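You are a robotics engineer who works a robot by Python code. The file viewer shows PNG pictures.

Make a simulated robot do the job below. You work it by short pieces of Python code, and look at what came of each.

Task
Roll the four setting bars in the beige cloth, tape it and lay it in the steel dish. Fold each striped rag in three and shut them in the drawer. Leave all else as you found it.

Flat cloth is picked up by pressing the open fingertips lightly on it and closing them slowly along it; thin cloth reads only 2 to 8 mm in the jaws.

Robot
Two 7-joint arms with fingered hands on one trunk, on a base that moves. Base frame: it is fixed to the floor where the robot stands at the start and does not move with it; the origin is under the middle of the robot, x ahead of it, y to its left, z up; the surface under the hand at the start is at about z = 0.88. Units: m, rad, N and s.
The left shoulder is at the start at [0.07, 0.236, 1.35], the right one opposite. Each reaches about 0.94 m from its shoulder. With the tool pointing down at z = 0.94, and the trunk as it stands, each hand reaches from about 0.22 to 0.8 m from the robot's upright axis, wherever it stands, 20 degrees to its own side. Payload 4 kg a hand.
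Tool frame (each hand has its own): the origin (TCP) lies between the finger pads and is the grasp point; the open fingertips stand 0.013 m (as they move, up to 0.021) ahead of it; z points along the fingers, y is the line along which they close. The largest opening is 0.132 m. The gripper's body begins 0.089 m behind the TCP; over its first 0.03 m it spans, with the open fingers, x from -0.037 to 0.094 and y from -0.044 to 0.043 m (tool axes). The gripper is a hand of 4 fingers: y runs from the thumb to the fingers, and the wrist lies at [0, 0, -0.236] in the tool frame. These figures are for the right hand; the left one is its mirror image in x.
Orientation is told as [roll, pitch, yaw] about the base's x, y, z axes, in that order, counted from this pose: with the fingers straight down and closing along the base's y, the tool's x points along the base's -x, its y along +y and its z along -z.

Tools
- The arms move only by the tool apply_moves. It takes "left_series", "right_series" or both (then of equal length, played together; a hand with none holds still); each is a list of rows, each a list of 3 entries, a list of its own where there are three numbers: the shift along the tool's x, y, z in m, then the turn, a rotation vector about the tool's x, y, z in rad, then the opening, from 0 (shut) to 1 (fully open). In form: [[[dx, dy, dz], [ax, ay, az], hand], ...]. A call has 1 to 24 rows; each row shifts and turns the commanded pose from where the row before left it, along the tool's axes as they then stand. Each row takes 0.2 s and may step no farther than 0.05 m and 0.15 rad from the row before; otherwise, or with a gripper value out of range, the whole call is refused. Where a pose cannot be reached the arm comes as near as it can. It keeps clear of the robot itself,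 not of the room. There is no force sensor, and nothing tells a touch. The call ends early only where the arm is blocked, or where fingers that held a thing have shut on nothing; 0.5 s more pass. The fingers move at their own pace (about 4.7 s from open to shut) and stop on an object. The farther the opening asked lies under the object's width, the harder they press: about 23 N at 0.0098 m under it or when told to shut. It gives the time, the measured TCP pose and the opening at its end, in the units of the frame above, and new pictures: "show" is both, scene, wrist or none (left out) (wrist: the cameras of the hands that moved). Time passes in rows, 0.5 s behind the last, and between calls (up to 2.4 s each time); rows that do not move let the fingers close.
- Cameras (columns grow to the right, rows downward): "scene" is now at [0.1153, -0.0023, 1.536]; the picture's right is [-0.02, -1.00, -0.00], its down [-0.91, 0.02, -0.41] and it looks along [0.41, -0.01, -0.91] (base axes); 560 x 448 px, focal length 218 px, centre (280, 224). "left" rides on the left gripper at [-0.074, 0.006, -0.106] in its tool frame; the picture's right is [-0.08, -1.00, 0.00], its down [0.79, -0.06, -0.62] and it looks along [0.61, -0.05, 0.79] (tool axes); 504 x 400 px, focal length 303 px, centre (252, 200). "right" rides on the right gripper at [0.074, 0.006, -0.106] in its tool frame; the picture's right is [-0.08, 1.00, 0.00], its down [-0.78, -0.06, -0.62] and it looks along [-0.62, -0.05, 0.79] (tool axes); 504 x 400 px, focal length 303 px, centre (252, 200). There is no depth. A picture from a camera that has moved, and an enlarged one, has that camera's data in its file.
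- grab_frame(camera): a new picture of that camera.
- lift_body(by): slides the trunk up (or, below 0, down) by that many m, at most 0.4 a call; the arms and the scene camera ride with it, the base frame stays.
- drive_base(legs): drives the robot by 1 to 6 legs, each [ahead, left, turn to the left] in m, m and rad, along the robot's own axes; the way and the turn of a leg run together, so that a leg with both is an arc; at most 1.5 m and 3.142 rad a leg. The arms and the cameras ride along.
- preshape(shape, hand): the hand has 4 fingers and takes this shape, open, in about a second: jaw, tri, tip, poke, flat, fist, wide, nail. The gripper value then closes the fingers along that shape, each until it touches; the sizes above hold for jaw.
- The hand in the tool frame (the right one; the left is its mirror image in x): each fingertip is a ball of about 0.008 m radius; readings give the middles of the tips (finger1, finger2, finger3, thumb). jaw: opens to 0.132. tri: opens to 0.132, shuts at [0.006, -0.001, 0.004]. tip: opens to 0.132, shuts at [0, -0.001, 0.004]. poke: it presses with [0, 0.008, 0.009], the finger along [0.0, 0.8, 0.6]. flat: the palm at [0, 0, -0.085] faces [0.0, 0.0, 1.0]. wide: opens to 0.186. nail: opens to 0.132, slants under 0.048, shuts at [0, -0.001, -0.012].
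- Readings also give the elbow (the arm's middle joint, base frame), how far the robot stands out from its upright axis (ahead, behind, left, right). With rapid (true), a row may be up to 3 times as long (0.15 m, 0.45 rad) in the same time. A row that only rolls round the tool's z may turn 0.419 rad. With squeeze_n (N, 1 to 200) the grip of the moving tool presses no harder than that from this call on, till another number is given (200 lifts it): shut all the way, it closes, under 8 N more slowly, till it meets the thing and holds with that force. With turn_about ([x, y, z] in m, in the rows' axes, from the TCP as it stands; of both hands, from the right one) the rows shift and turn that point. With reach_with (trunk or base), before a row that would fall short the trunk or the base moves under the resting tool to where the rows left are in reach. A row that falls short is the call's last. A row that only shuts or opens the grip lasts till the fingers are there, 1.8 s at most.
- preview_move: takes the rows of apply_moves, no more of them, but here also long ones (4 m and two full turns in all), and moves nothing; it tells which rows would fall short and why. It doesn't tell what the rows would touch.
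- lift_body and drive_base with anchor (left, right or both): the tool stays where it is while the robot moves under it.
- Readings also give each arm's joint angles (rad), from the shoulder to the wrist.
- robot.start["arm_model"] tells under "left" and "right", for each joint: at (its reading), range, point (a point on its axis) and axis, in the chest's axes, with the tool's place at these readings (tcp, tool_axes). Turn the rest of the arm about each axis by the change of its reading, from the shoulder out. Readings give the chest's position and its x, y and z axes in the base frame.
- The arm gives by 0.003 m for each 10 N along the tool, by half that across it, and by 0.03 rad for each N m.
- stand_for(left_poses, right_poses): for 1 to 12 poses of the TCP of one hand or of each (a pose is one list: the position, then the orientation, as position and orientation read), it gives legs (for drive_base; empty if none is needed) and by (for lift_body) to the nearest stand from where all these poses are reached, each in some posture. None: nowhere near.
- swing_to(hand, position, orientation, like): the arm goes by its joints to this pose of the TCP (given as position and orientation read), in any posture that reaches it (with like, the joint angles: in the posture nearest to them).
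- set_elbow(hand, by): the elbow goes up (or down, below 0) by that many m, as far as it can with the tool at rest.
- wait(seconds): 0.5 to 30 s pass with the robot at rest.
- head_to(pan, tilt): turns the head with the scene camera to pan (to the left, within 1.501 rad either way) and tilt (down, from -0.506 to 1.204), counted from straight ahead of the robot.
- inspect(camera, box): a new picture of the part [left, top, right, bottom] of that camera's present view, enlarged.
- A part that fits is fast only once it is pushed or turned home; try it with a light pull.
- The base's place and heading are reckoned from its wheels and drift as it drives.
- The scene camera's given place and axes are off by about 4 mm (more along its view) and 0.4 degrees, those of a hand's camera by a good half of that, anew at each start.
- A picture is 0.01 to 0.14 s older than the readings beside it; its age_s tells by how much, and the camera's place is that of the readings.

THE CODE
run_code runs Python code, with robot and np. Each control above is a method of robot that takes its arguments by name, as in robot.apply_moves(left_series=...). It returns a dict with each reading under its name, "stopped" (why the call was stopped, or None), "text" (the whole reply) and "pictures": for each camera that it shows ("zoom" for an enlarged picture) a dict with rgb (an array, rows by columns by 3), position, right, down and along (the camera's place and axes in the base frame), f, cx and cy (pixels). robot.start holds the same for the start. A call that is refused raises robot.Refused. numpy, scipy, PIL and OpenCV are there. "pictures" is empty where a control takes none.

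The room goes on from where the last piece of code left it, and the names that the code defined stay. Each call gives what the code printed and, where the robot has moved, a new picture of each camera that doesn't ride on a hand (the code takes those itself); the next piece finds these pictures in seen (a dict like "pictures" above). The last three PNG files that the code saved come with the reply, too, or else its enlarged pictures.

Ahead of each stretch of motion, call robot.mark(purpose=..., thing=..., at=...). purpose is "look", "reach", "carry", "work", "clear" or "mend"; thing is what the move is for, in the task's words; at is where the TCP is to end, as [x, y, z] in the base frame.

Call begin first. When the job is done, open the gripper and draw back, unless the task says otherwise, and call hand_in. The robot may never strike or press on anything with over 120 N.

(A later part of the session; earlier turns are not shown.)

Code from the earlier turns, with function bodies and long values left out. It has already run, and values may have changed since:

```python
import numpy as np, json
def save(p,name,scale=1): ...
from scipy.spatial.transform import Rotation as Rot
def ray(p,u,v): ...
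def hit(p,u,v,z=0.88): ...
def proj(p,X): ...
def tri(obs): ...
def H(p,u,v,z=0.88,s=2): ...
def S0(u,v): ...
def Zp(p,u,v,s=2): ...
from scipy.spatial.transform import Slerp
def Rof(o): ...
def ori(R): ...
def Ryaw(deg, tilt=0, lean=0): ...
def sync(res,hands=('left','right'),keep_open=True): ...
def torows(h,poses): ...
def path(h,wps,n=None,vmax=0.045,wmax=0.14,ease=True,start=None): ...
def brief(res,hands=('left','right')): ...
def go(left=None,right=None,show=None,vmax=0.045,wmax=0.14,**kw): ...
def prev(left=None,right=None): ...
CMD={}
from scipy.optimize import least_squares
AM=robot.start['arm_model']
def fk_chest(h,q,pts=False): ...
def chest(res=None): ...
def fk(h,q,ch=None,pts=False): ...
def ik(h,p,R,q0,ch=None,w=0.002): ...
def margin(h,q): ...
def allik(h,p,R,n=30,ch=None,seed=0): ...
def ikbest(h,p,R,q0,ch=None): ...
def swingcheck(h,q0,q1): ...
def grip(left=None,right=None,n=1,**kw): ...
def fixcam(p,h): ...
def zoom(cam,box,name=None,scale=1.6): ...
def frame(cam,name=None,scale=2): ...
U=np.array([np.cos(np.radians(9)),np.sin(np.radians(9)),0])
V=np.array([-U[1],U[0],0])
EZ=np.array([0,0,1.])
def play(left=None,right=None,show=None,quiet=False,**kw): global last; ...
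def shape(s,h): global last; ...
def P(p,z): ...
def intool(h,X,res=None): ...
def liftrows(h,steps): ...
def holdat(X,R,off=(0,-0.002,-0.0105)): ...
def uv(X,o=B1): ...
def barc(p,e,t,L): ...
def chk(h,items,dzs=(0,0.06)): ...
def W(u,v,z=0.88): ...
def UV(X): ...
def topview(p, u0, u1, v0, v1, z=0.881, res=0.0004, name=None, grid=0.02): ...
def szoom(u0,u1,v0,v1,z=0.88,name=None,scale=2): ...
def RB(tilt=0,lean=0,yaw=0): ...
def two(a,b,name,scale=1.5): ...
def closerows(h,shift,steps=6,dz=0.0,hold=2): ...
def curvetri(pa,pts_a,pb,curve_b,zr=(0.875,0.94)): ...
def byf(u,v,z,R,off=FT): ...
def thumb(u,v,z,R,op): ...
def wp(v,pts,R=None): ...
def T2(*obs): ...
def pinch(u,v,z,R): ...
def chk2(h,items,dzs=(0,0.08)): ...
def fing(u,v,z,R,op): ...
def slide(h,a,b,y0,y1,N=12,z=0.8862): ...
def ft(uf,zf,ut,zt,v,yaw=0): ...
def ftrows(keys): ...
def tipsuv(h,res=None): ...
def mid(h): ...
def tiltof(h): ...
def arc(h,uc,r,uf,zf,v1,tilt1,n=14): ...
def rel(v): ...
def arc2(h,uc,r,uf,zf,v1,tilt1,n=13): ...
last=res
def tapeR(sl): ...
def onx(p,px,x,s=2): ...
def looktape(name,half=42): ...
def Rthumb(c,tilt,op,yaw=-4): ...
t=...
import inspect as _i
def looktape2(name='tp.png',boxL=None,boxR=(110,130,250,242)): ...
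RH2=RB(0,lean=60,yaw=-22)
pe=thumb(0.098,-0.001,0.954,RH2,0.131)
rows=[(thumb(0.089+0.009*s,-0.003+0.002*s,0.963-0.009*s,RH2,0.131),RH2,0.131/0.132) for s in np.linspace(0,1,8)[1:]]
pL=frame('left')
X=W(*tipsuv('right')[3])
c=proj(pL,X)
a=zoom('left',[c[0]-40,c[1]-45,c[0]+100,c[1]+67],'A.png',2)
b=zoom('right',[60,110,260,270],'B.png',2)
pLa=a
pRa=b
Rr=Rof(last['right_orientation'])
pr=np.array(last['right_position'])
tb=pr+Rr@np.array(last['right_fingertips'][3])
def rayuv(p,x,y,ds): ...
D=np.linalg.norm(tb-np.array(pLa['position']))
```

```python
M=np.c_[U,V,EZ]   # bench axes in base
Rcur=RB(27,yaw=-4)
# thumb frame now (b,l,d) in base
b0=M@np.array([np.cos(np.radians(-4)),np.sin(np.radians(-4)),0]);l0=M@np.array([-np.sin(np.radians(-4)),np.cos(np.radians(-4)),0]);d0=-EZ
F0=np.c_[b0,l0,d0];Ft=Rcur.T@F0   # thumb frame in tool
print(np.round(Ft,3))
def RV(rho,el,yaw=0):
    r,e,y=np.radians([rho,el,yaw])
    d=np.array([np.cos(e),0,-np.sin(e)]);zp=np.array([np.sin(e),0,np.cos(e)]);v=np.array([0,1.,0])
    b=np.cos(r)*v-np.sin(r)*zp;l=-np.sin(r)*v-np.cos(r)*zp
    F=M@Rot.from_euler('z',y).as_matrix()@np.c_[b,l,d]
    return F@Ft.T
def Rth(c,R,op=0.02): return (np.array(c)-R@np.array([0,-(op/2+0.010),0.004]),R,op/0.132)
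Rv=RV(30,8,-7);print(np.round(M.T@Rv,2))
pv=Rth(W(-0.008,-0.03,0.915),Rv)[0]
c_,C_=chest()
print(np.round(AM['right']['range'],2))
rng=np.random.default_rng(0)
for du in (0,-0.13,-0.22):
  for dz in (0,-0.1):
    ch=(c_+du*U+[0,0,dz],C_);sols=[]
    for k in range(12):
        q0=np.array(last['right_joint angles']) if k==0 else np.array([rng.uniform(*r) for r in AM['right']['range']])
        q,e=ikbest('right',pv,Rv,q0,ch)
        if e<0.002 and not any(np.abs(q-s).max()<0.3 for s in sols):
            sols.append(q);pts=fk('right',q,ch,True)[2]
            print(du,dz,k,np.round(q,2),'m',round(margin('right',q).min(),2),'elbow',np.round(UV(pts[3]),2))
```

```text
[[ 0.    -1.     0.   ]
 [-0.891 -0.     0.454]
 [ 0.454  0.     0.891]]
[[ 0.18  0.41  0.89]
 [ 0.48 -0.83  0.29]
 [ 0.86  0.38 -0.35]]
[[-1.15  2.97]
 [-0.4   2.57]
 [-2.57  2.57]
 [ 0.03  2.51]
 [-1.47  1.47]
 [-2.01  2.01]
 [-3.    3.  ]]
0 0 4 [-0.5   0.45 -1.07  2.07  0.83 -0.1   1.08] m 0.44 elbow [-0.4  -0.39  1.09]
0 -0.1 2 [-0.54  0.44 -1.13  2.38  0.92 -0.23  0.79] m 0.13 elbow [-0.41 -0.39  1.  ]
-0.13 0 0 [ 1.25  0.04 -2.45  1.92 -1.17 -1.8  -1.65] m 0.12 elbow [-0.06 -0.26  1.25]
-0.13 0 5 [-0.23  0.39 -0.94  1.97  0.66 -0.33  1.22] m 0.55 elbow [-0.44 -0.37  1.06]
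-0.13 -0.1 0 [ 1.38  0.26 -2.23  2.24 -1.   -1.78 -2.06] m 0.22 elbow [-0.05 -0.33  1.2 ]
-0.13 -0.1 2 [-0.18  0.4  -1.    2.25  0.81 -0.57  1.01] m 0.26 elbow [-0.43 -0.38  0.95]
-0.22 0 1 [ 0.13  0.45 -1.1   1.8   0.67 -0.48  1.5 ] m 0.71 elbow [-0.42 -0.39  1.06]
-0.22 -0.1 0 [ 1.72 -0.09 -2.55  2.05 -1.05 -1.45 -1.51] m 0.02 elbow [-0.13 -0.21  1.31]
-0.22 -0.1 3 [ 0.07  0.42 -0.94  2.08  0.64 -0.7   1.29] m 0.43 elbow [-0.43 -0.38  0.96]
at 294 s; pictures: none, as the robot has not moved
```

```python
ch=(c_-0.13*U,C_)
q0=np.array(last['right_joint angles'])
pv1=Rth(W(-0.015,-0.03,0.975),Rv)[0]
q1,e=ikbest('right',pv1,Rv,np.array([-0.23,0.39,-0.94,1.97,0.66,-0.33,1.22]),ch);print(np.round(q1,2),e)
for s in np.linspace(0,1,11):
    q=q0+(q1-q0)*s;p,R_,pts=fk('right',q,ch,True)
    print(round(s,1),np.round(UV(p),3),'z',np.round(M.T@R_[:,2],2),'x',np.round(M.T@R_[:,0],2),'elb',np.round(UV(pts[3]),2),'wr',np.round(UV(p-0.236*R_[:,2]),2))
RLp=RB(25,0,-69)
for ch_ in ((c_,C_),ch):
    for (u,v,z) in [(0.0,0.12,0.99),(-0.035,0.0,0.903),(0.02,-0.01,0.903)]:
        q,e=ikbest('left',thumb(u,v,z,RLp,0.10),RLp,np.array(last['left_joint angles']),ch_);print(np.round(q,2),round(e,4),round(margin('left',q).min(),2))
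```

```text
[-0.22  0.41 -0.98  2.15  0.76 -0.46  1.1 ] 2.1935603322549295e-05
0.0 [-0.113 -0.023  0.967] z [ 0.46 -0.04 -0.89] x [-0.07 -1.    0.01] elb [-0.07 -0.12  1.42] wr [-0.22 -0.01  1.18]
0.1 [-0.239  0.053  0.941] z [ 0.1   0.17 -0.98] x [-0.23 -0.95 -0.19] elb [-0.06 -0.15  1.36] wr [-0.26  0.01  1.17]
0.2 [-0.341  0.134  0.973] z [-0.2   0.41 -0.89] x [-0.47 -0.84 -0.28] elb [-0.06 -0.17  1.3 ] wr [-0.29  0.04  1.18]
0.3 [-0.394  0.21   1.045] z [-0.38  0.64 -0.67] x [-0.71 -0.66 -0.23] elb [-0.07 -0.19  1.24] wr [-0.31  0.06  1.2 ]
0.4 [-0.39   0.267  1.129] z [-0.39  0.83 -0.39] x [-0.89 -0.45 -0.07] elb [-0.1  -0.22  1.18] wr [-0.3   0.07  1.22]
0.5 [-0.332  0.298  1.196] z [-0.24  0.96 -0.14] x [-0.96 -0.21  0.18] elb [-0.14 -0.25  1.13] wr [-0.28  0.07  1.23]
0.6 [-0.241  0.294  1.226] z [0.02 1.   0.02] x [-0.89  0.01  0.45] elb [-0.19 -0.27  1.09] wr [-0.25  0.06  1.22]
0.7 [-0.14   0.255  1.21 ] z [0.33 0.94 0.06] x [-0.71  0.2   0.68] elb [-0.25 -0.3   1.06] wr [-0.22  0.03  1.2 ]
0.8 [-0.058  0.18   1.153] z [ 0.61  0.79 -0.01] x [-0.44  0.35  0.83] elb [-0.31 -0.33  1.05] wr [-0.2  -0.01  1.16]
0.9 [-0.011  0.076  1.07 ] z [ 0.81  0.57 -0.17] x [-0.12  0.44  0.89] elb [-0.38 -0.35  1.04] wr [-0.2  -0.06  1.11]
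1.0 [-0.01  -0.048  0.984] z [ 0.89  0.29 -0.35] x [0.18 0.48 0.86] elb [-0.44 -0.38  1.06] wr [-0.22 -0.12  1.07]
[ 0.97  1.4  -1.54  2.48 -0.82 -0.37 -1.97] 0.0001 0.04
[ 0.64  0.96 -1.52  2.32 -0.71 -0.79 -2.01] 0.0001 0.19
[ 0.87  0.87 -1.65  2.21 -0.75 -0.66 -1.88] 0.0 0.3
[ 1.35  1.16 -1.76  2.13 -0.86 -0.14 -1.93] 0.0 0.38
[ 1.05  0.83 -1.71  2.04 -0.75 -0.46 -1.88] 0.0 0.47
[ 1.15  0.74 -1.75  1.88 -0.75 -0.35 -1.86] 0.0 0.63
at 294 s; pictures: none, as the robot has not moved
```

```python
RLp=RB(25,0,-65)
pw=thumb(0.10,0.10,1.0,RLp,0.10)
Rm=RB(3,45,-32)
wl=[(thumb(0.115,0.045,0.975,Rm,0.131),Rm,0.131),(pw,RLp,0.10)]
prev(left=wl)
# own continuous check for the right arm from the stand farther back
pA=np.array(CMD['right'][0])-0.13*U;RA=CMD['right'][1]
sl=Slerp([0,1],Rot.from_matrix(np.array([RA,Rv])));q=q0.copy()
print('angle',np.degrees(Rot.from_matrix(RA.T@Rv).magnitude()))
for s in np.linspace(0,1,13):
    p=pA+(pv1-pA)*s+EZ*0.03*np.sin(np.pi*s);R_=sl(s).as_matrix()
    q,e=ikbest('right',p,R_,q,ch);pts=fk('right',q,ch,True)[2]
    print(round(s,2),np.round(q,2),round(e,4),round(margin('right',q).min(),2),np.round(UV(pts[3]),2))
```

```text
every row is in reach
left fingertips at the last pose, as now bent (base frame): [[0.341, 0.351, 0.943], [0.321, 0.339, 0.942], [0.302, 0.326, 0.942], [0.396, 0.228, 1.007]]
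angle 133.55102850543463
0.0 [ 1.76 -0.32 -2.19  2.2  -1.31 -0.5   1.03] 0.0002 0.09 [-0.06 -0.13  1.42]
0.08 [ 1.79 -0.39 -2.2   2.18 -1.37 -0.46  0.94] 0.0003 0.01 [-0.08 -0.11  1.43]
0.17 [ 1.77 -0.39 -2.18  2.17 -1.46 -0.46  0.79] 0.0085 0.01 [-0.08 -0.11  1.42]
0.25 [ 1.8  -0.39 -2.2   2.17 -1.46 -0.48  0.62] 0.0229 0.01 [-0.08 -0.11  1.43]
0.33 [ 1.83 -0.39 -2.22  2.18 -1.46 -0.51  0.45] 0.0364 0.01 [-0.08 -0.11  1.44]
0.42 [ 1.85 -0.39 -2.26  2.19 -1.46 -0.56  0.29] 0.0485 0.01 [-0.08 -0.11  1.45]
0.5 [ 1.85 -0.39 -2.3   2.19 -1.46 -0.64  0.12] 0.0589 0.01 [-0.08 -0.11  1.45]
0.58 [ 1.84 -0.39 -2.35  2.19 -1.46 -0.73 -0.04] 0.0671 0.01 [-0.08 -0.11  1.44]
0.67 [ 1.82 -0.39 -2.41  2.18 -1.46 -0.84 -0.21] 0.0726 0.01 [-0.08 -0.11  1.44]
0.75 [ 1.78 -0.39 -2.48  2.16 -1.46 -0.96 -0.38] 0.075 0.01 [-0.07 -0.11  1.42]
0.83 [ 1.74 -0.39 -2.55  2.13 -1.46 -1.09 -0.54] 0.0739 0.01 [-0.07 -0.11  1.41]
0.92 [ 1.25  0.25 -2.21  2.16 -0.89 -1.84 -2.03] 0.0001 0.16 [-0.06 -0.32  1.26]
1.0 [ 1.33  0.18 -2.32  2.13 -1.05 -1.82 -1.93] 0.0001 0.19 [-0.05 -0.3   1.28]
at 294 s; pictures: scene
```

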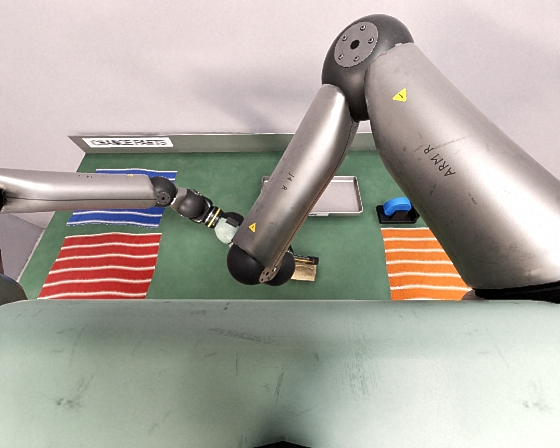

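```python
robot.mark(purpose='clear',thing='tape',at=[float(x) for x in pw])
r=go(left=wl,quiet=True)
robot.mark(purpose='carry',thing='tape',at=[float(x) for x in pv1])
res=robot.drive_base(legs=[[-0.13,0,0]]);last=res;sync(res);brief(res)
def jplan(h,q0,q1,pa,pb,n=12,wp=6.0,bow=0.03,wr=0.0):
    ch=chest();rg=np.array(AM[h]['range']);ss=np.linspace(0,1,n+1)
    X0=np.array([q0+(q1-q0)*s for s in ss[1:-1]]).ravel()
    def f(x):
        Q=np.vstack([q0,x.reshape(-1,7),q1]);o=[np.diff(Q,axis=0).ravel()*np.sqrt(n)/2,np.diff(Q,2,axis=0).ravel()*3]
        for s,q in zip(ss[1:-1],Q[1:-1]):
            p,R_=fk(h,q,ch);m=np.minimum(q-rg[:,0],rg[:,1]-q)
            o+=[wp*(p-(pa+(pb-pa)*s+EZ*bow*np.sin(np.pi*s))),0.5*np.exp(-5*m)]
        return np.concatenate(o)
    s=least_squares(f,X0,max_nfev=40);return np.vstack([q0,s.x.reshape(-1,7),q1])
q0=np.array(last['right_joint angles'])
q1,e=ikbest('right',pv1,Rv,np.array([-0.23,0.39,-0.94,1.97,0.66,-0.33,1.22]))
Q=jplan('right',q0,q1,fk('right',q0)[0],pv1,bow=0.05)
for q in Q:
    p,R_,pts=fk('right',q,None,True)
    print(np.round(q,2),np.round(UV(p),3),'z',np.round(M.T@R_[:,2],2),'x',np.round(M.T@R_[:,0],2),'elb',np.round(UV(pts[3]),2))
```

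```text
left pos [0.225  0.2639 0.979 ] err mm [0. 0. 0.] ori [-25.2   0.2  33.8] open 0.0996 
   tips [[-0.0229, 0.0577, 0.0054], [0.0006, 0.0569, 0.0061], [0.0232, 0.0574, 0.0052], [-0.0001, -0.0605, 0.0045]] 
   q [1.66, 1.129, -2.155, 2.293, -0.7, -0.244, -1.745] elb [0.0121, 0.592, 1.379]
right pos [0.1973 0.0837 0.9658] err mm [0. 0. 0.] ori [-27.2   0.3  95.1] open 0.0208 
   tips [[0.0234, 0.0183, 0.0057], [-0.0004, 0.0181, 0.0045], [-0.023, 0.0183, 0.0054], [-0.0002, -0.02, 0.0041]] 
   q [1.752, -0.332, -2.185, 2.194, -1.328, -0.494, 1.045] elb [0.2582, -0.0129, 1.4209]
t 298.6 chest [-0.1387, 0.0245, 1.381] base [-0.1411, 0.0187, 0.164]
[ 1.75 -0.33 -2.18  2.19 -1.33 -0.49  1.04] [-0.118 -0.023  0.967] z [ 0.46 -0.03 -0.89] x [-0.07 -1.    0.  ] elb [-0.07 -0.12  1.42]
[ 1.68 -0.03 -2.08  2.2  -1.21 -0.49  1.05] [-0.112 -0.018  0.969] z [ 0.3   0.06 -0.95] x [-0.37 -0.91 -0.18] elb [-0.04 -0.22  1.41]
[ 1.59  0.24 -1.97  2.22 -1.09 -0.48  1.06] [-0.1   -0.013  0.979] z [ 0.2   0.21 -0.96] x [-0.64 -0.71 -0.29] elb [-0.04 -0.32  1.38]
[ 1.48  0.48 -1.87  2.23 -0.95 -0.48  1.06] [-0.087 -0.011  0.989] z [ 0.16  0.37 -0.91] x [-0.84 -0.44 -0.33] elb [-0.07 -0.4   1.34]
[ 1.33  0.68 -1.76  2.25 -0.8  -0.47  1.07] [-0.075 -0.011  0.999] z [ 0.17  0.52 -0.84] x [-0.94 -0.16 -0.29] elb [-0.11 -0.46  1.31]
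[ 1.15  0.82 -1.65  2.27 -0.63 -0.47  1.07] [-0.064 -0.014  1.006] z [ 0.22  0.63 -0.75] x [-0.97  0.1  -0.2 ] elb [-0.15 -0.5   1.27]
[ 0.96  0.92 -1.55  2.27 -0.44 -0.46  1.08] [-0.053 -0.018  1.01 ] z [ 0.3   0.7  -0.65] x [-0.94  0.33 -0.08] elb [-0.19 -0.52  1.25]
[ 0.75  0.96 -1.45  2.27 -0.24 -0.47  1.09] [-0.043 -0.02   1.011] z [ 0.39  0.73 -0.56] x [-0.86  0.51  0.07] elb [-0.23 -0.53  1.22]
[ 0.54  0.95 -1.35  2.25 -0.04 -0.47  1.09] [-0.033 -0.022  1.009] z [ 0.5   0.73 -0.47] x [-0.73  0.64  0.23] elb [-0.26 -0.53  1.19]
[ 0.33  0.88 -1.25  2.22  0.17 -0.48  1.1 ] [-0.023 -0.022  1.004] z [ 0.61  0.69 -0.4 ] x [-0.56  0.73  0.4 ] elb [-0.3  -0.51  1.16]
[ 0.14  0.77 -1.16  2.19  0.37 -0.48  1.1 ] [-0.014 -0.023  1.   ] z [ 0.72  0.6  -0.34] x [-0.34  0.74  0.58] elb [-0.34 -0.49  1.12]
[-0.04  0.61 -1.07  2.17  0.56 -0.48  1.11] [-0.009 -0.029  0.996] z [ 0.82  0.47 -0.31] x [-0.09  0.66  0.75] elb [-0.38 -0.44  1.08]
[-0.21  0.42 -0.98  2.14  0.75 -0.47  1.11] [-0.01  -0.048  0.984] z [ 0.89  0.29 -0.35] x [0.18 0.48 0.86] elb [-0.44 -0.38  1.06]
at 299 s; pictures: scene
```

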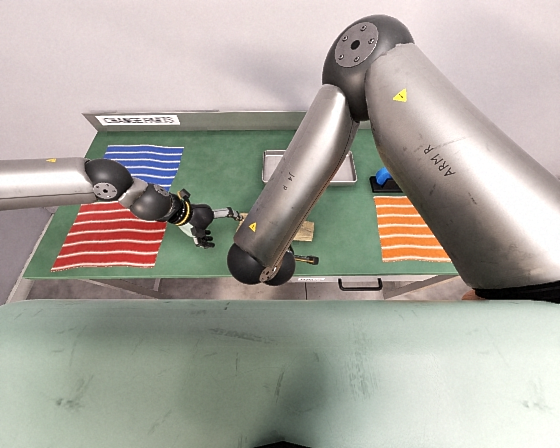

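```python
def jrows(h,Q,pend,Rend,op):
    P_=[fk(h,q)[:2] for q in Q]
    wps=[(P_[i][0],P_[i][1],op) for i in range(1,len(Q)-1)]+[(pend,Rend,op)]
    return wps
wr=jrows('right',Q,pv1,Rv,0.02)
rows=path('right',wr);print(len(rows))
t=robot.preview_move(right_series=torows('right',rows))['text'];print(t)
if 'every row is in reach' in t:
    robot.mark(purpose='carry',thing='tape',at=[float(x) for x in pv1])
    r=play(right=rows)
    print(np.round(np.array(tipsuv('right'))*1000,1))
    a=szoom(-0.12,0.08,-0.14,0.12,z=0.96,name='S.png')
    pR=frame('right','R.png')
```

```text
30
Traceback (most recent call last):
  File "code175", line 7, in <module>
    t=robot.preview_move(right_series=torows('right',rows))['text'];print(t)
      ~~~~~~~~~~~~~~~~~~^^^^^^^^^^^^^^^^^^^^^^^^^^^^^^^^^^^
Refused: the rows must be a list of 1 to 24 entries
at 299 s; pictures: none, as the robot has not moved
```

```python
t=robot.preview_move(right_series=torows('right',[(w[0],w[1],0.02/0.132) for w in wr]))['text'];print(t)
if 'every row is in reach' in t:
    robot.mark(purpose='carry',thing='tape',at=[float(x) for x in pv1])
    r=play(right=rows)
    print(np.round(np.array(tipsuv('right'))*1000,1))
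    a=szoom(-0.12,0.08,-0.14,0.12,z=0.96,name='S.png')
    pR=frame('right','R.png')
```

```text
every row is in reach
right fingertips at the last pose, as now bent (base frame): [[0.32, 0.076, 1.008], [0.318, 0.064, 0.989], [0.315, 0.053, 0.969], [0.296, 0.092, 0.975]]
right pos [0.3032 0.0756 0.9824] err mm [-0.1 -0.7 -1.6] ori [  46.5   59.  -102.2] open 0.0208 
   tips [[0.0234, 0.0183, 0.0057], [-0.0004, 0.0181, 0.0045], [-0.023, 0.0183, 0.0054], [-0.0002, -0.02, 0.0041]] 
   q [0.342, 0.559, -1.656, 2.11, 1.267, -0.635, 1.297] elb [0.0921, -0.3389, 1.0881]
t 305.8 chest [-0.1375, 0.0232, 1.3811] base [-0.1409, 0.0187, 0.164]
[[   6.6  -50.7 1007.3]
 [   1.   -62.3  987.2]
 [  -2.4  -73.   967.6]
 [ -15.2  -30.7  973.3]]
at 306 s; pictures: scene, S.png, R.png
```

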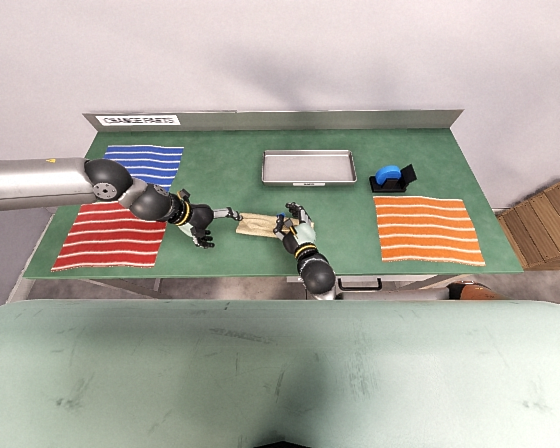

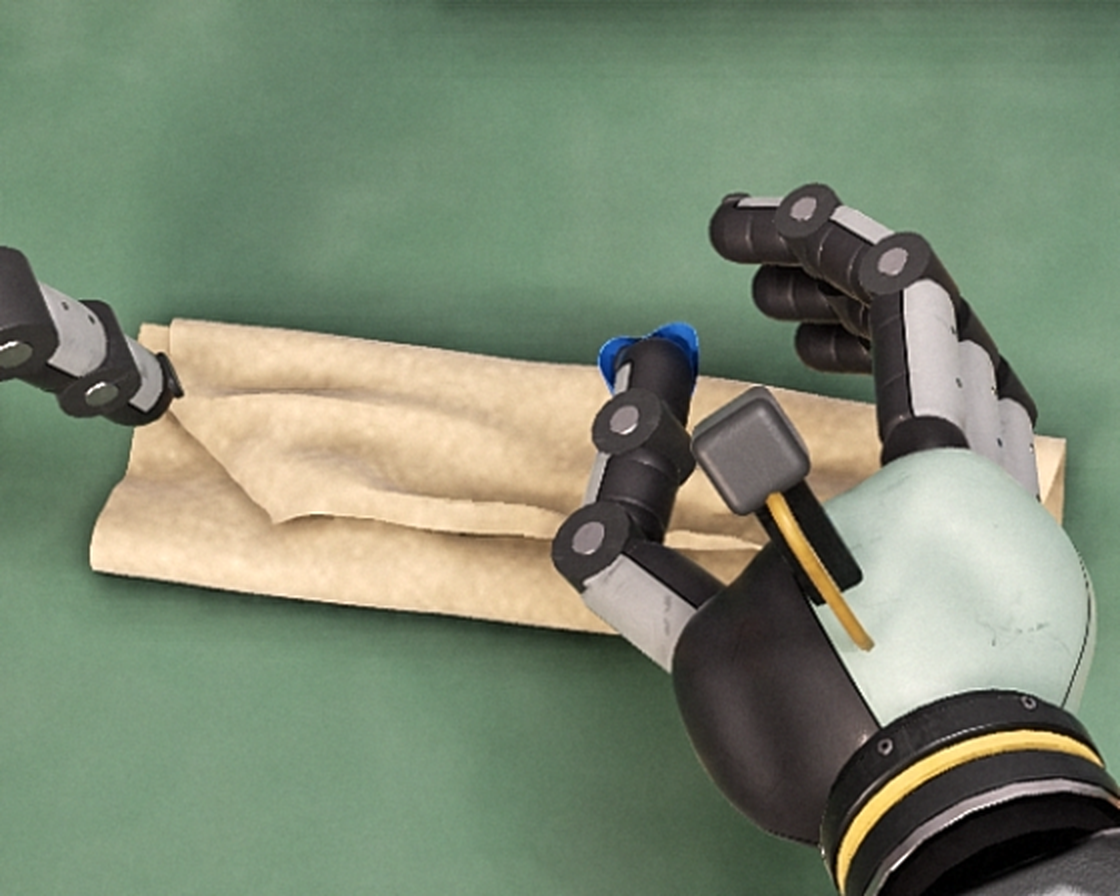

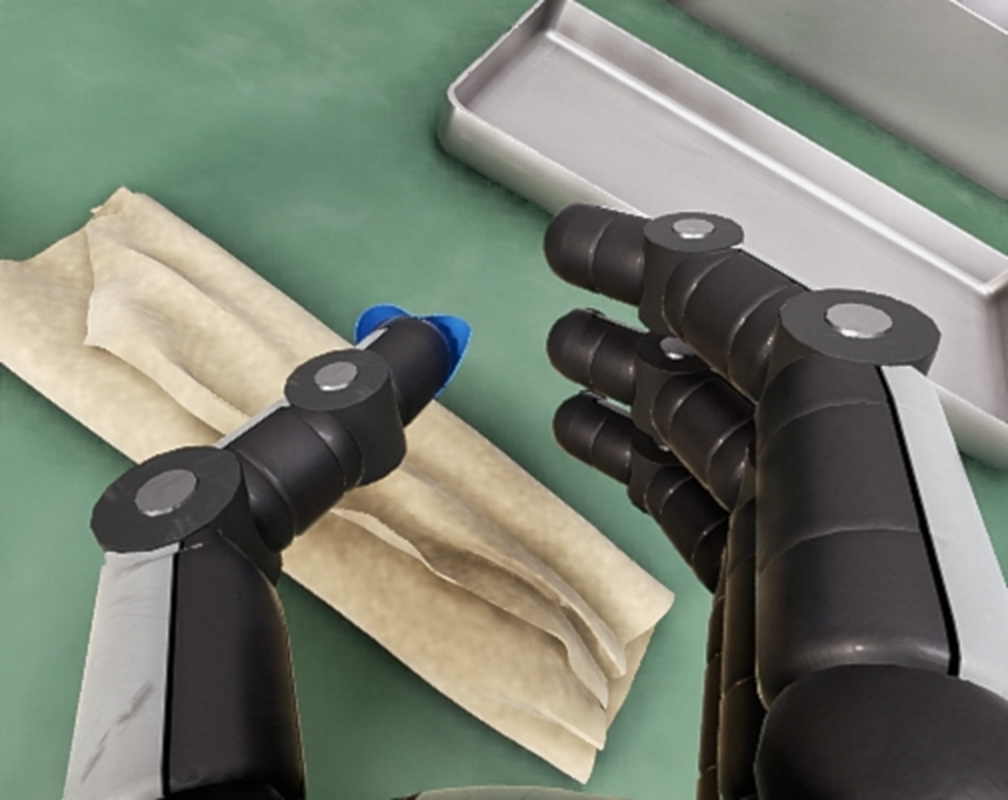

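```python
pL=frame('left','L.png')
print(UV(np.array(pL['position'])), M.T@np.array(pL['along']), proj(pL,W(*tipsuv('right')[3])))
pS=szoom(-0.08,0.08,-0.16,0.14,z=0.89)
topview(pS,-0.08,0.06,-0.16,0.14,0.896,0.0003,'T.png')
```

```text
[-0.0076  0.2303  1.0759] [-0.4028 -0.6026 -0.6888] [459.6635 176.4559]
at 306 s; pictures: L.png, T.png
```

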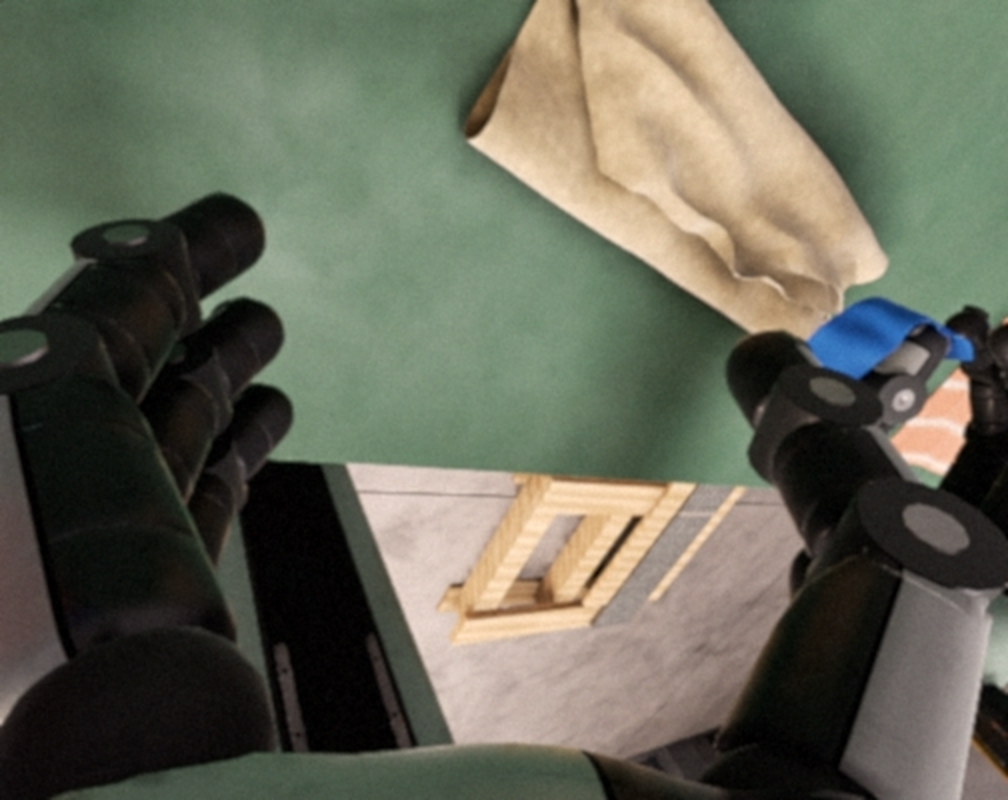

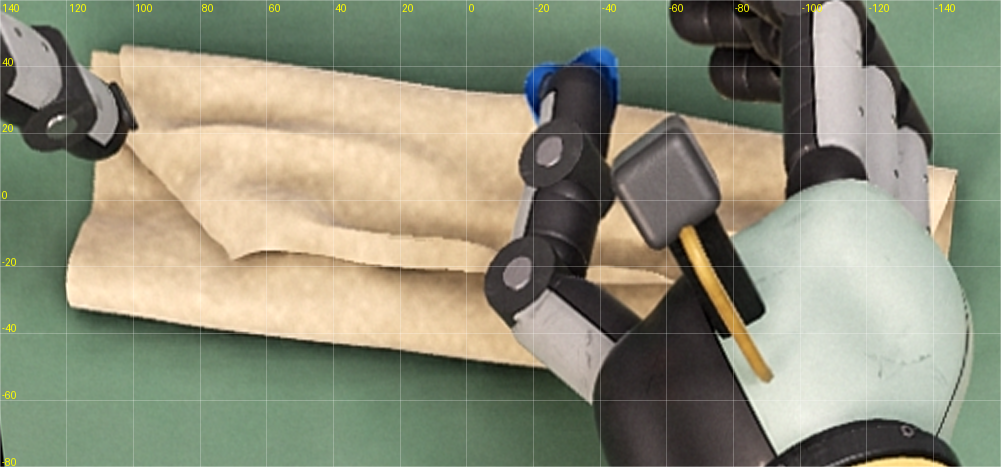

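```python
RLp=RB(-3,32,-25)
pl=thumb(-0.030,0.050,0.935,RLp,0.131)
c1=W(-0.012,-0.010,0.934)
pr_,_,_=Rth(c1,Rv)
chk2('left',[('w',pl,RLp),('p',thumb(-0.035,0.002,0.902,RLp,0.131),RLp)],dzs=(0,))
robot.mark(purpose='work',thing='tape',at=[float(x) for x in pr_])
Rm=RB(8,18,-42)
r=go(left=[(thumb(-0.030,0.080,0.985,Rm,0.12),Rm,0.131),(pl,RLp,0.131)],right=[(pr_,Rv,0.02)])
print(np.round(np.array(tipsuv('left'))*1000,1),np.round(np.array(tipsuv('right'))*1000,1))
pL=frame('left','L.png');c=proj(pL,W(*tipsuv('right')[3]));print(c)
a=zoom('left',[max(0,c[0]-110),max(0,c[1]-70),min(504,c[0]+40),c[1]+50],'A.png',2)
```

```text
left w 0 [ 1.38  0.86 -1.9   1.98 -0.89  0.19 -0.93] err 0.0 margin 0.53
left p 0 [ 1.28  0.73 -1.87  1.91 -0.85  0.11 -0.9 ] err 0.0 margin 0.6
left pos [0.1979 0.1926 0.9418] err mm [ 1.1  0.1 -0.5] ori [ 3.6 32.1 75.7] open 0.1304 
   tips [[-0.0224, 0.0742, 0.0048], [0.0005, 0.0736, 0.0048], [0.0225, 0.0734, 0.0054], [0.0003, -0.075, 0.0025]] 
   q [1.487, 0.845, -2.04, 2.0, -0.798, 0.211, -0.904] elb [0.0981, 0.5441, 1.346]
right pos [0.304  0.0957 0.9422] err mm [ 0.9 -0.8 -0.8] ori [  47.3   59.1 -101.5] open 0.0208 
   tips [[0.0234, 0.0183, 0.0057], [-0.0004, 0.0181, 0.0045], [-0.023, 0.0183, 0.0054], [-0.0002, -0.02, 0.0041]] 
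   q [0.274, 0.494, -1.595, 1.951, 1.171, -0.562, 1.377] elb [0.0731, -0.321, 1.0719]
t 308.4 chest [-0.1373, 0.023, 1.381] base [-0.1408, 0.0187, 0.164]
[[-157.   130.5  929.8]
 [-164.1  112.4  941.9]
 [-171.5   94.9  953.1]
 [ -29.2   50.4  935.8]] [[ 10.3 -30.9 967.2]
 [  4.9 -42.5 947.1]
 [  1.7 -53.3 927.5]
 [-11.2 -11.  933.1]]
[434.333  223.6086]
at 308 s; pictures: scene, L.png, A.png
```

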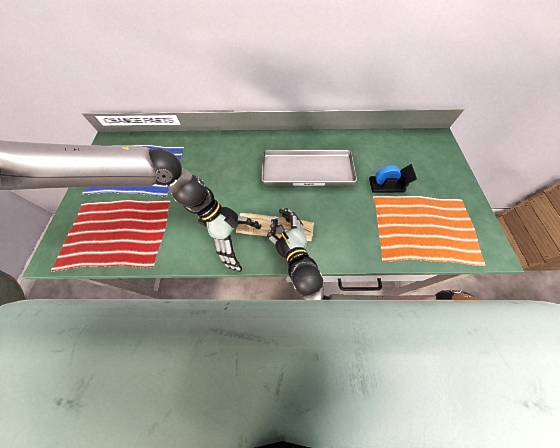

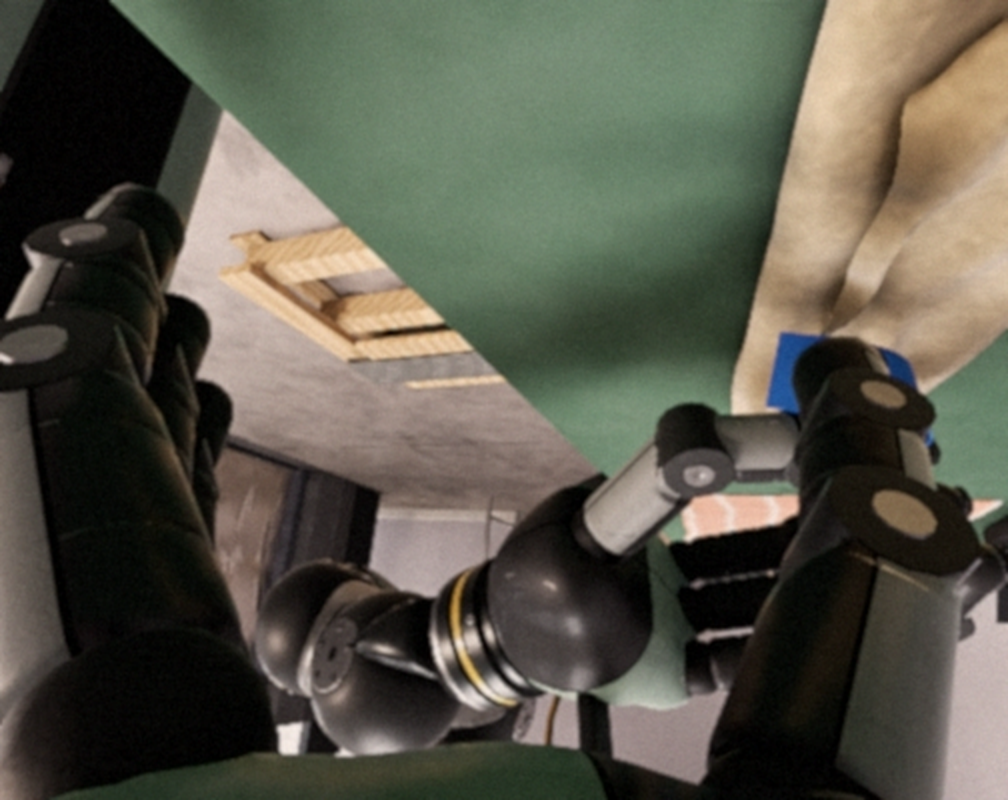

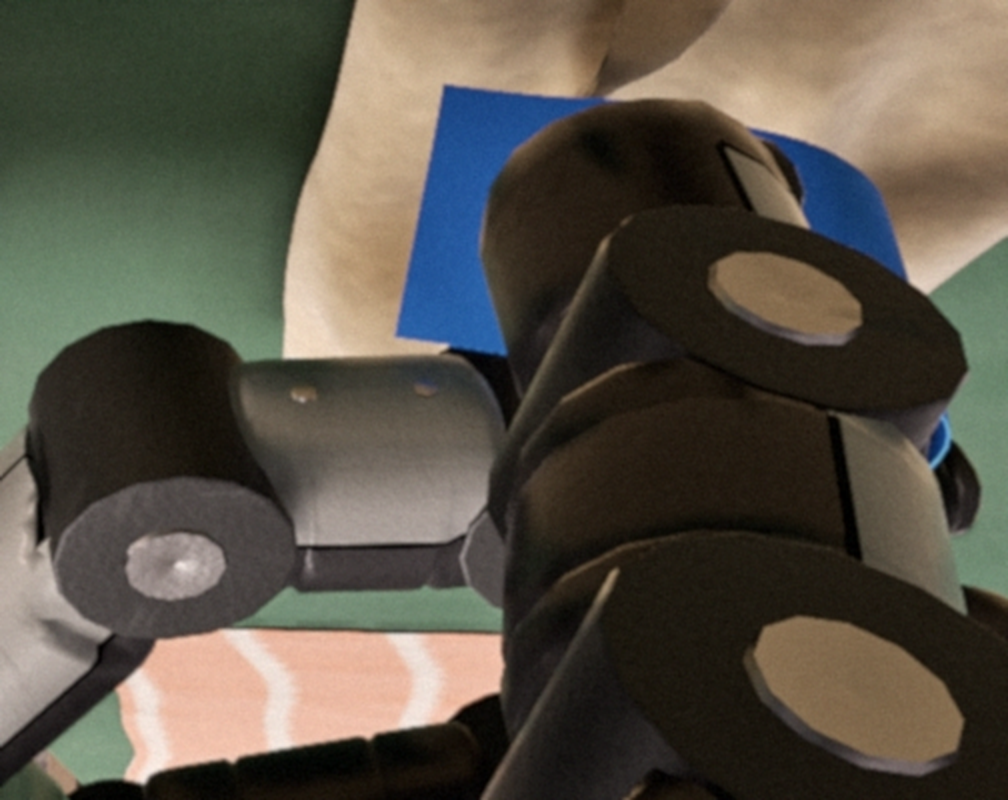

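```python
def onv(p,x,y,v,s=2):
    o,d=ray(p,x/s,y/s);ou=UV(o);du=M.T@d;t=(v-ou[1])/du[1];return np.round((ou+du*t)*1000,1)
for v in (0.012,0.004,-0.004):
    print(v,'C2',onv(a,444,85,v),'C1',onv(a,397,337,v-0.006),'edge',onv(a,610,99,v),onv(a,780,136,v),onv(a,870,180,v-0.004))
print('knuckle2',onv(a,175,566,0.008),'nail',onv(a,960,490,-0.004))
for nm,(x,y) in dict(seam=(605,80),seam2=(620,10),wall=(335,90),wall2=(300,200)).items():
    print(nm,[np.round(UV(hit(a,x/2,y/2,z))*1000,1) for z in (0.890,0.896,0.902)])
s=szoom(-0.07,0.05,-0.07,0.07,z=0.91,name='S.png')
```

```text
0.012 C2 [-35.3  12.  902.1] C1 [-40.4   6.  924.8] edge [-21.8  12.  904.8] [ -9.   12.  909.6] [ -2.    8.  912.5]
0.004 C2 [-34.9   4.  898.2] C1 [-40.2  -2.  921.9] edge [-20.8   4.  901. ] [ -7.5   4.  905.9] [ -0.2   0.  909.1]
-0.004 C2 [-34.5  -4.  894.2] C1 [-40. -10. 919.] edge [-19.8  -4.  897.1] [ -5.9  -4.  902.3] [  1.7  -8.  905.6]
knuckle2 [-60.3   8.  947.1] nail [  4.1  -4.  937.1]
seam [array([-18.8, -14.2, 890. ]), array([-20.3,  -2. , 896. ]), array([-21.8,  10.2, 902. ])]
seam2 [array([-18.8,   0.8, 890. ]), array([-20.3,  12.2, 896. ]), array([-21.8,  23.6, 902. ])]
wall [array([-44.7, -11.7, 890. ]), array([-44.7,   0.4, 896. ]), array([-44.7,  12.5, 902. ])]
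wall2 [array([-49.1, -40.6, 890. ]), array([-48.8, -26.8, 896. ]), array([-48.6, -13.1, 902. ])]
at 308 s; pictures: S.png
```

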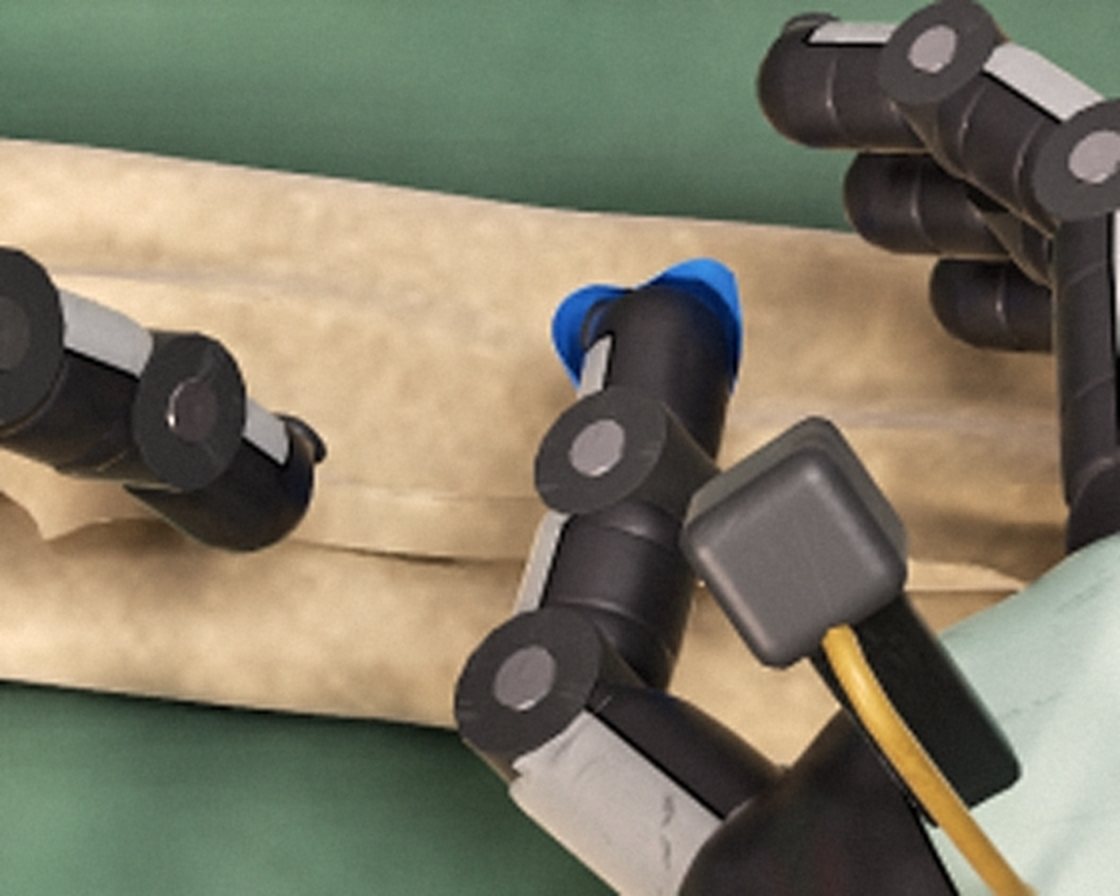

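```python
pts_=[(-15,-8,935),(-19,-6,934),(-19.5,-7,931),(-19.5,-10,928.5),(-19.5,-14,926),(-19.5,-18,923.5),(-19.5,-22,920.5),(-19.5,-25,917.5),(-19.5,-26.5,915.5)]
rows=[Rth(W(u/1000,v/1000,z/1000),Rv) for u,v,z in pts_]
robot.mark(purpose='work',thing='tape',at=[float(x) for x in rows[-1][0]])
r=play(right=rows,quiet=True)
print(np.round(np.array(tipsuv('right'))*1000,1))
pL=frame('left');c=proj(pL,W(-0.03,-0.005,0.90));print(c)
a=zoom('left',[max(0,c[0]-70),max(0,c[1]-50),min(504,c[0]+80),c[1]+70],'A.png',2)
s=szoom(-0.07,0.05,-0.07,0.07,z=0.91,name='S.png')
```

```text
[[  2.2 -47.4 948.3]
 [ -3.2 -59.  928.2]
 [ -6.4 -69.8 908.6]
 [-19.3 -27.5 914.2]]
[397.9674 173.6301]
at 311 s; pictures: scene, A.png, S.png
```

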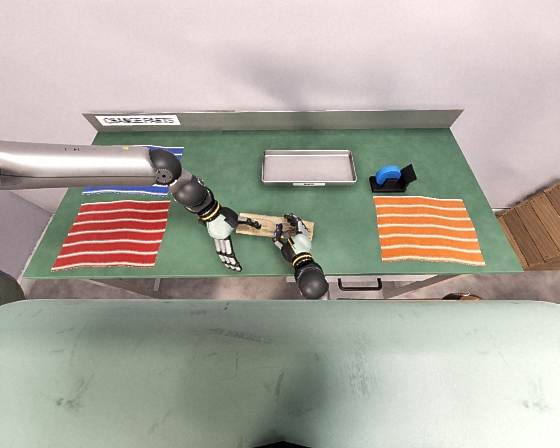

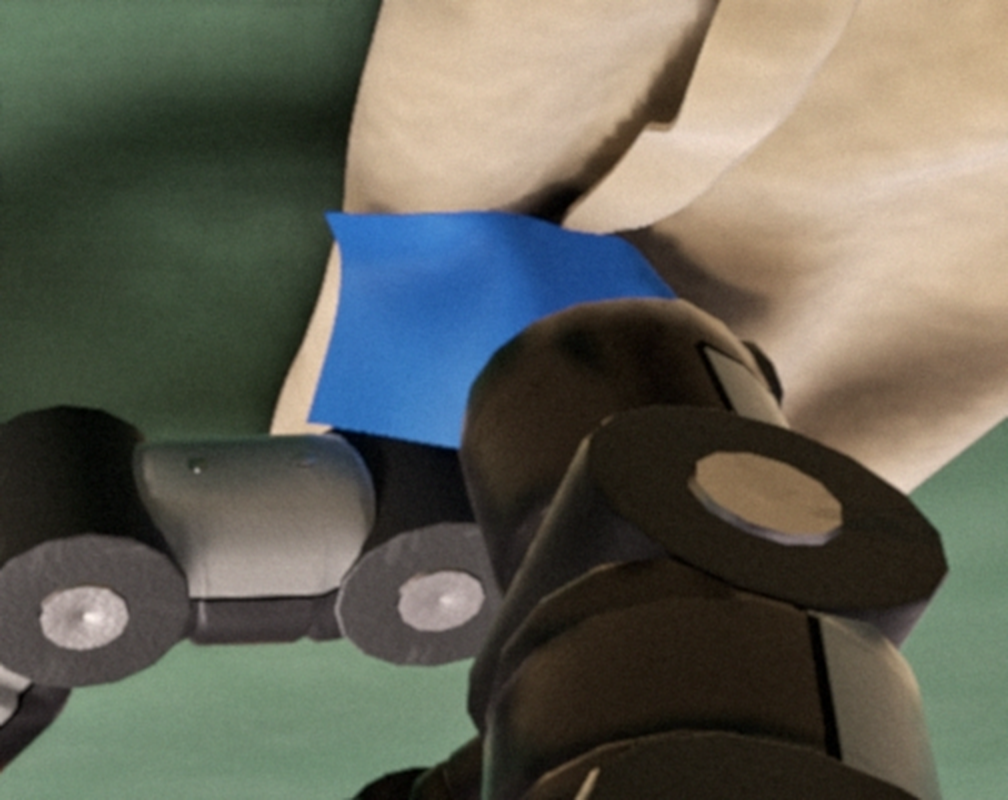

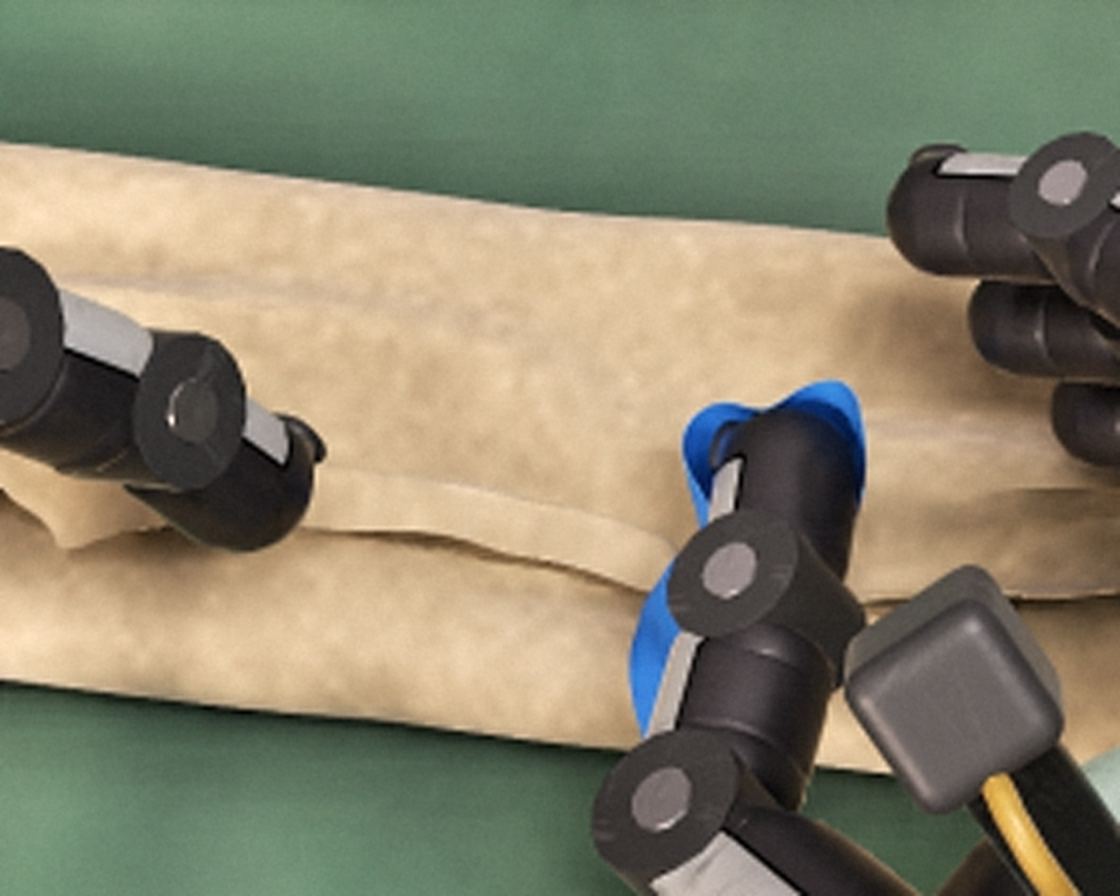

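```python
for nm,(x,y) in dict(C2=(328,212),e1=(420,212),e2=(490,211),e3=(560,224),e4=(622,236)).items():
    print(nm,[np.round(UV(hit(a,x/2,y/2,z))*1000,1) for z in (0.888,0.892,0.896)])
print('C1',[onv(a,308,421,v) for v in (-0.01,-0.015,-0.02)])
print('k1',[onv(a,441,600,v) for v in (-0.005,-0.01,-0.015)],'k2',[onv(a,85,618,v) for v in (-0.005,-0.01,-0.015)])
print('k1',T2((a,441/2,600/2),(s,729/2,570/2)),'k2',T2((a,85/2,618/2),(s,660/2,800/2)))
print('edge scene',[np.round(UV(hit(s,630/2,665/2,z))*1000,1) for z in (0.890,0.895)],[np.round(UV(hit(s,640/2,725/2,z))*1000,1) for z in (0.890,0.895)])
print('Lthumb scene',np.round(UV(hit(s,250/2,490/2,0.9358))*1000,1),'told',np.round(tipsuv('left')[3]*1000,1))
print('Lthumb in own cam',proj(a,W(*tipsuv('left')[3]))*2)
topview(s,-0.07,0.04,-0.07,0.07,0.894,0.00014,'T.png',grid=0.01)
```

```text
C2 [array([-43.2,   1.7, 888. ]), array([-43.3,   9.1, 892. ]), array([-43.4,  16.5, 896. ])]
e1 [array([-34.7,  -0. , 888. ]), array([-35.1,   7.5, 892. ]), array([-35.5,  14.9, 896. ])]
e2 [array([-28.3,  -1.1, 888. ]), array([-28.9,   6.4, 892. ]), array([-29.6,  13.9, 896. ])]
e3 [array([-21.7,  -5.2, 888. ]), array([-22.6,   2.5, 892. ]), array([-23.5,  10.1, 896. ])]
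e4 [array([-15.8,  -8.9, 888. ]), array([-17. ,  -1.1, 892. ]), array([-18.1,   6.7, 896. ])]
C1 [array([-46.1, -10. , 905.9]), array([-46.1, -15. , 903.8]), array([-46.1, -20. , 901.7])]
k1 [array([-34.9,  -5. , 927.5]), array([-34.7, -10. , 925.8]), array([-34.4, -15. , 924.2])] k2 [array([-68. ,  -5. , 928.5]), array([-68.6, -10. , 926.9]), array([-69.1, -15. , 925.2])]
k1 (array([-0.0342, -0.0221,  0.9217]), array([0.0002, 0.0002])) k2 (array([-0.0687, -0.0136,  0.9258]), array([0.0003, 0.0003]))
edge scene [array([-33.7,  -8.4, 890. ]), array([-35.9,  -8.6, 895. ])] [array([-42.5,  -9.9, 890. ]), array([-44.7, -10.1, 895. ])]
Lthumb scene [-30.1  39.  935.8] told [-29.3  50.3 935.9]
Lthumb in own cam [564.3296 464.8091]
at 311 s; pictures: T.png
```

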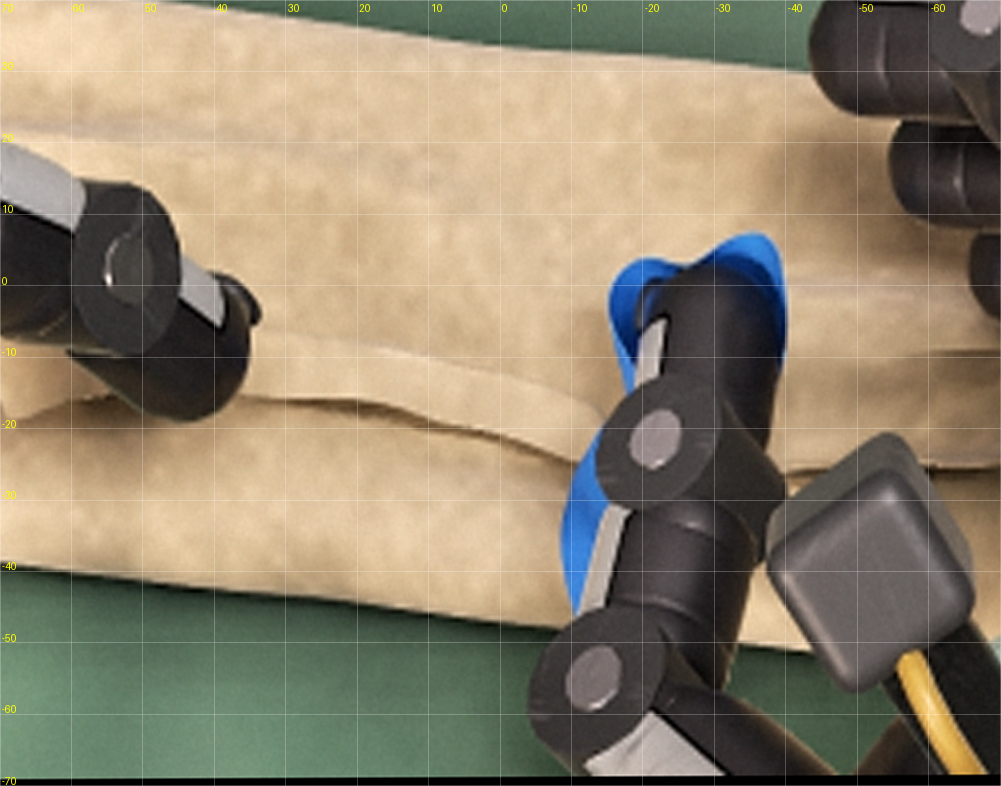

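```python
RLp=RB(-5,38,-25)
pe=thumb(-0.036,0.001,0.8975,RLp,0.131)
robot.mark(purpose='work',thing='tape',at=[float(x) for x in pe])
r=go(left=[(thumb(-0.035,0.018,0.917,RLp,0.131),RLp,0.131,3),(thumb(-0.036,0.004,0.903,RLp,0.131),RLp,0.131,3),(pe,RLp,0.131,3)],quiet=True)
def st():
    print('L',np.round(np.array(tipsuv('left'))*1000,1).tolist(),'\nR',np.round(np.array(tipsuv('right'))*1000,1).tolist(),'t',last['t'])
st()
def lk(u=-0.03,v=-0.005):
    pL=frame('left');c=proj(pL,W(u,v,0.90))
    a=zoom('left',[max(0,c[0]-70),max(0,c[1]-55),min(504,c[0]+80),c[1]+65],'A.png',1.6)
    s=szoom(-0.07,0.05,-0.08,0.06,z=0.91,name='S.png',scale=1.6);return a,s
a,s=lk()
```

```text
L [[-163.7, 80.4, 896.6], [-169.8, 63.3, 910.6], [-176.2, 46.7, 923.6], [-34.7, 0.6, 899.0]] 
R [[2.2, -47.9, 948.7], [-3.2, -59.6, 928.6], [-6.4, -70.4, 909.0], [-19.3, -28.0, 914.5]] t 312.8
at 314 s; pictures: scene, A.png, S.png
```

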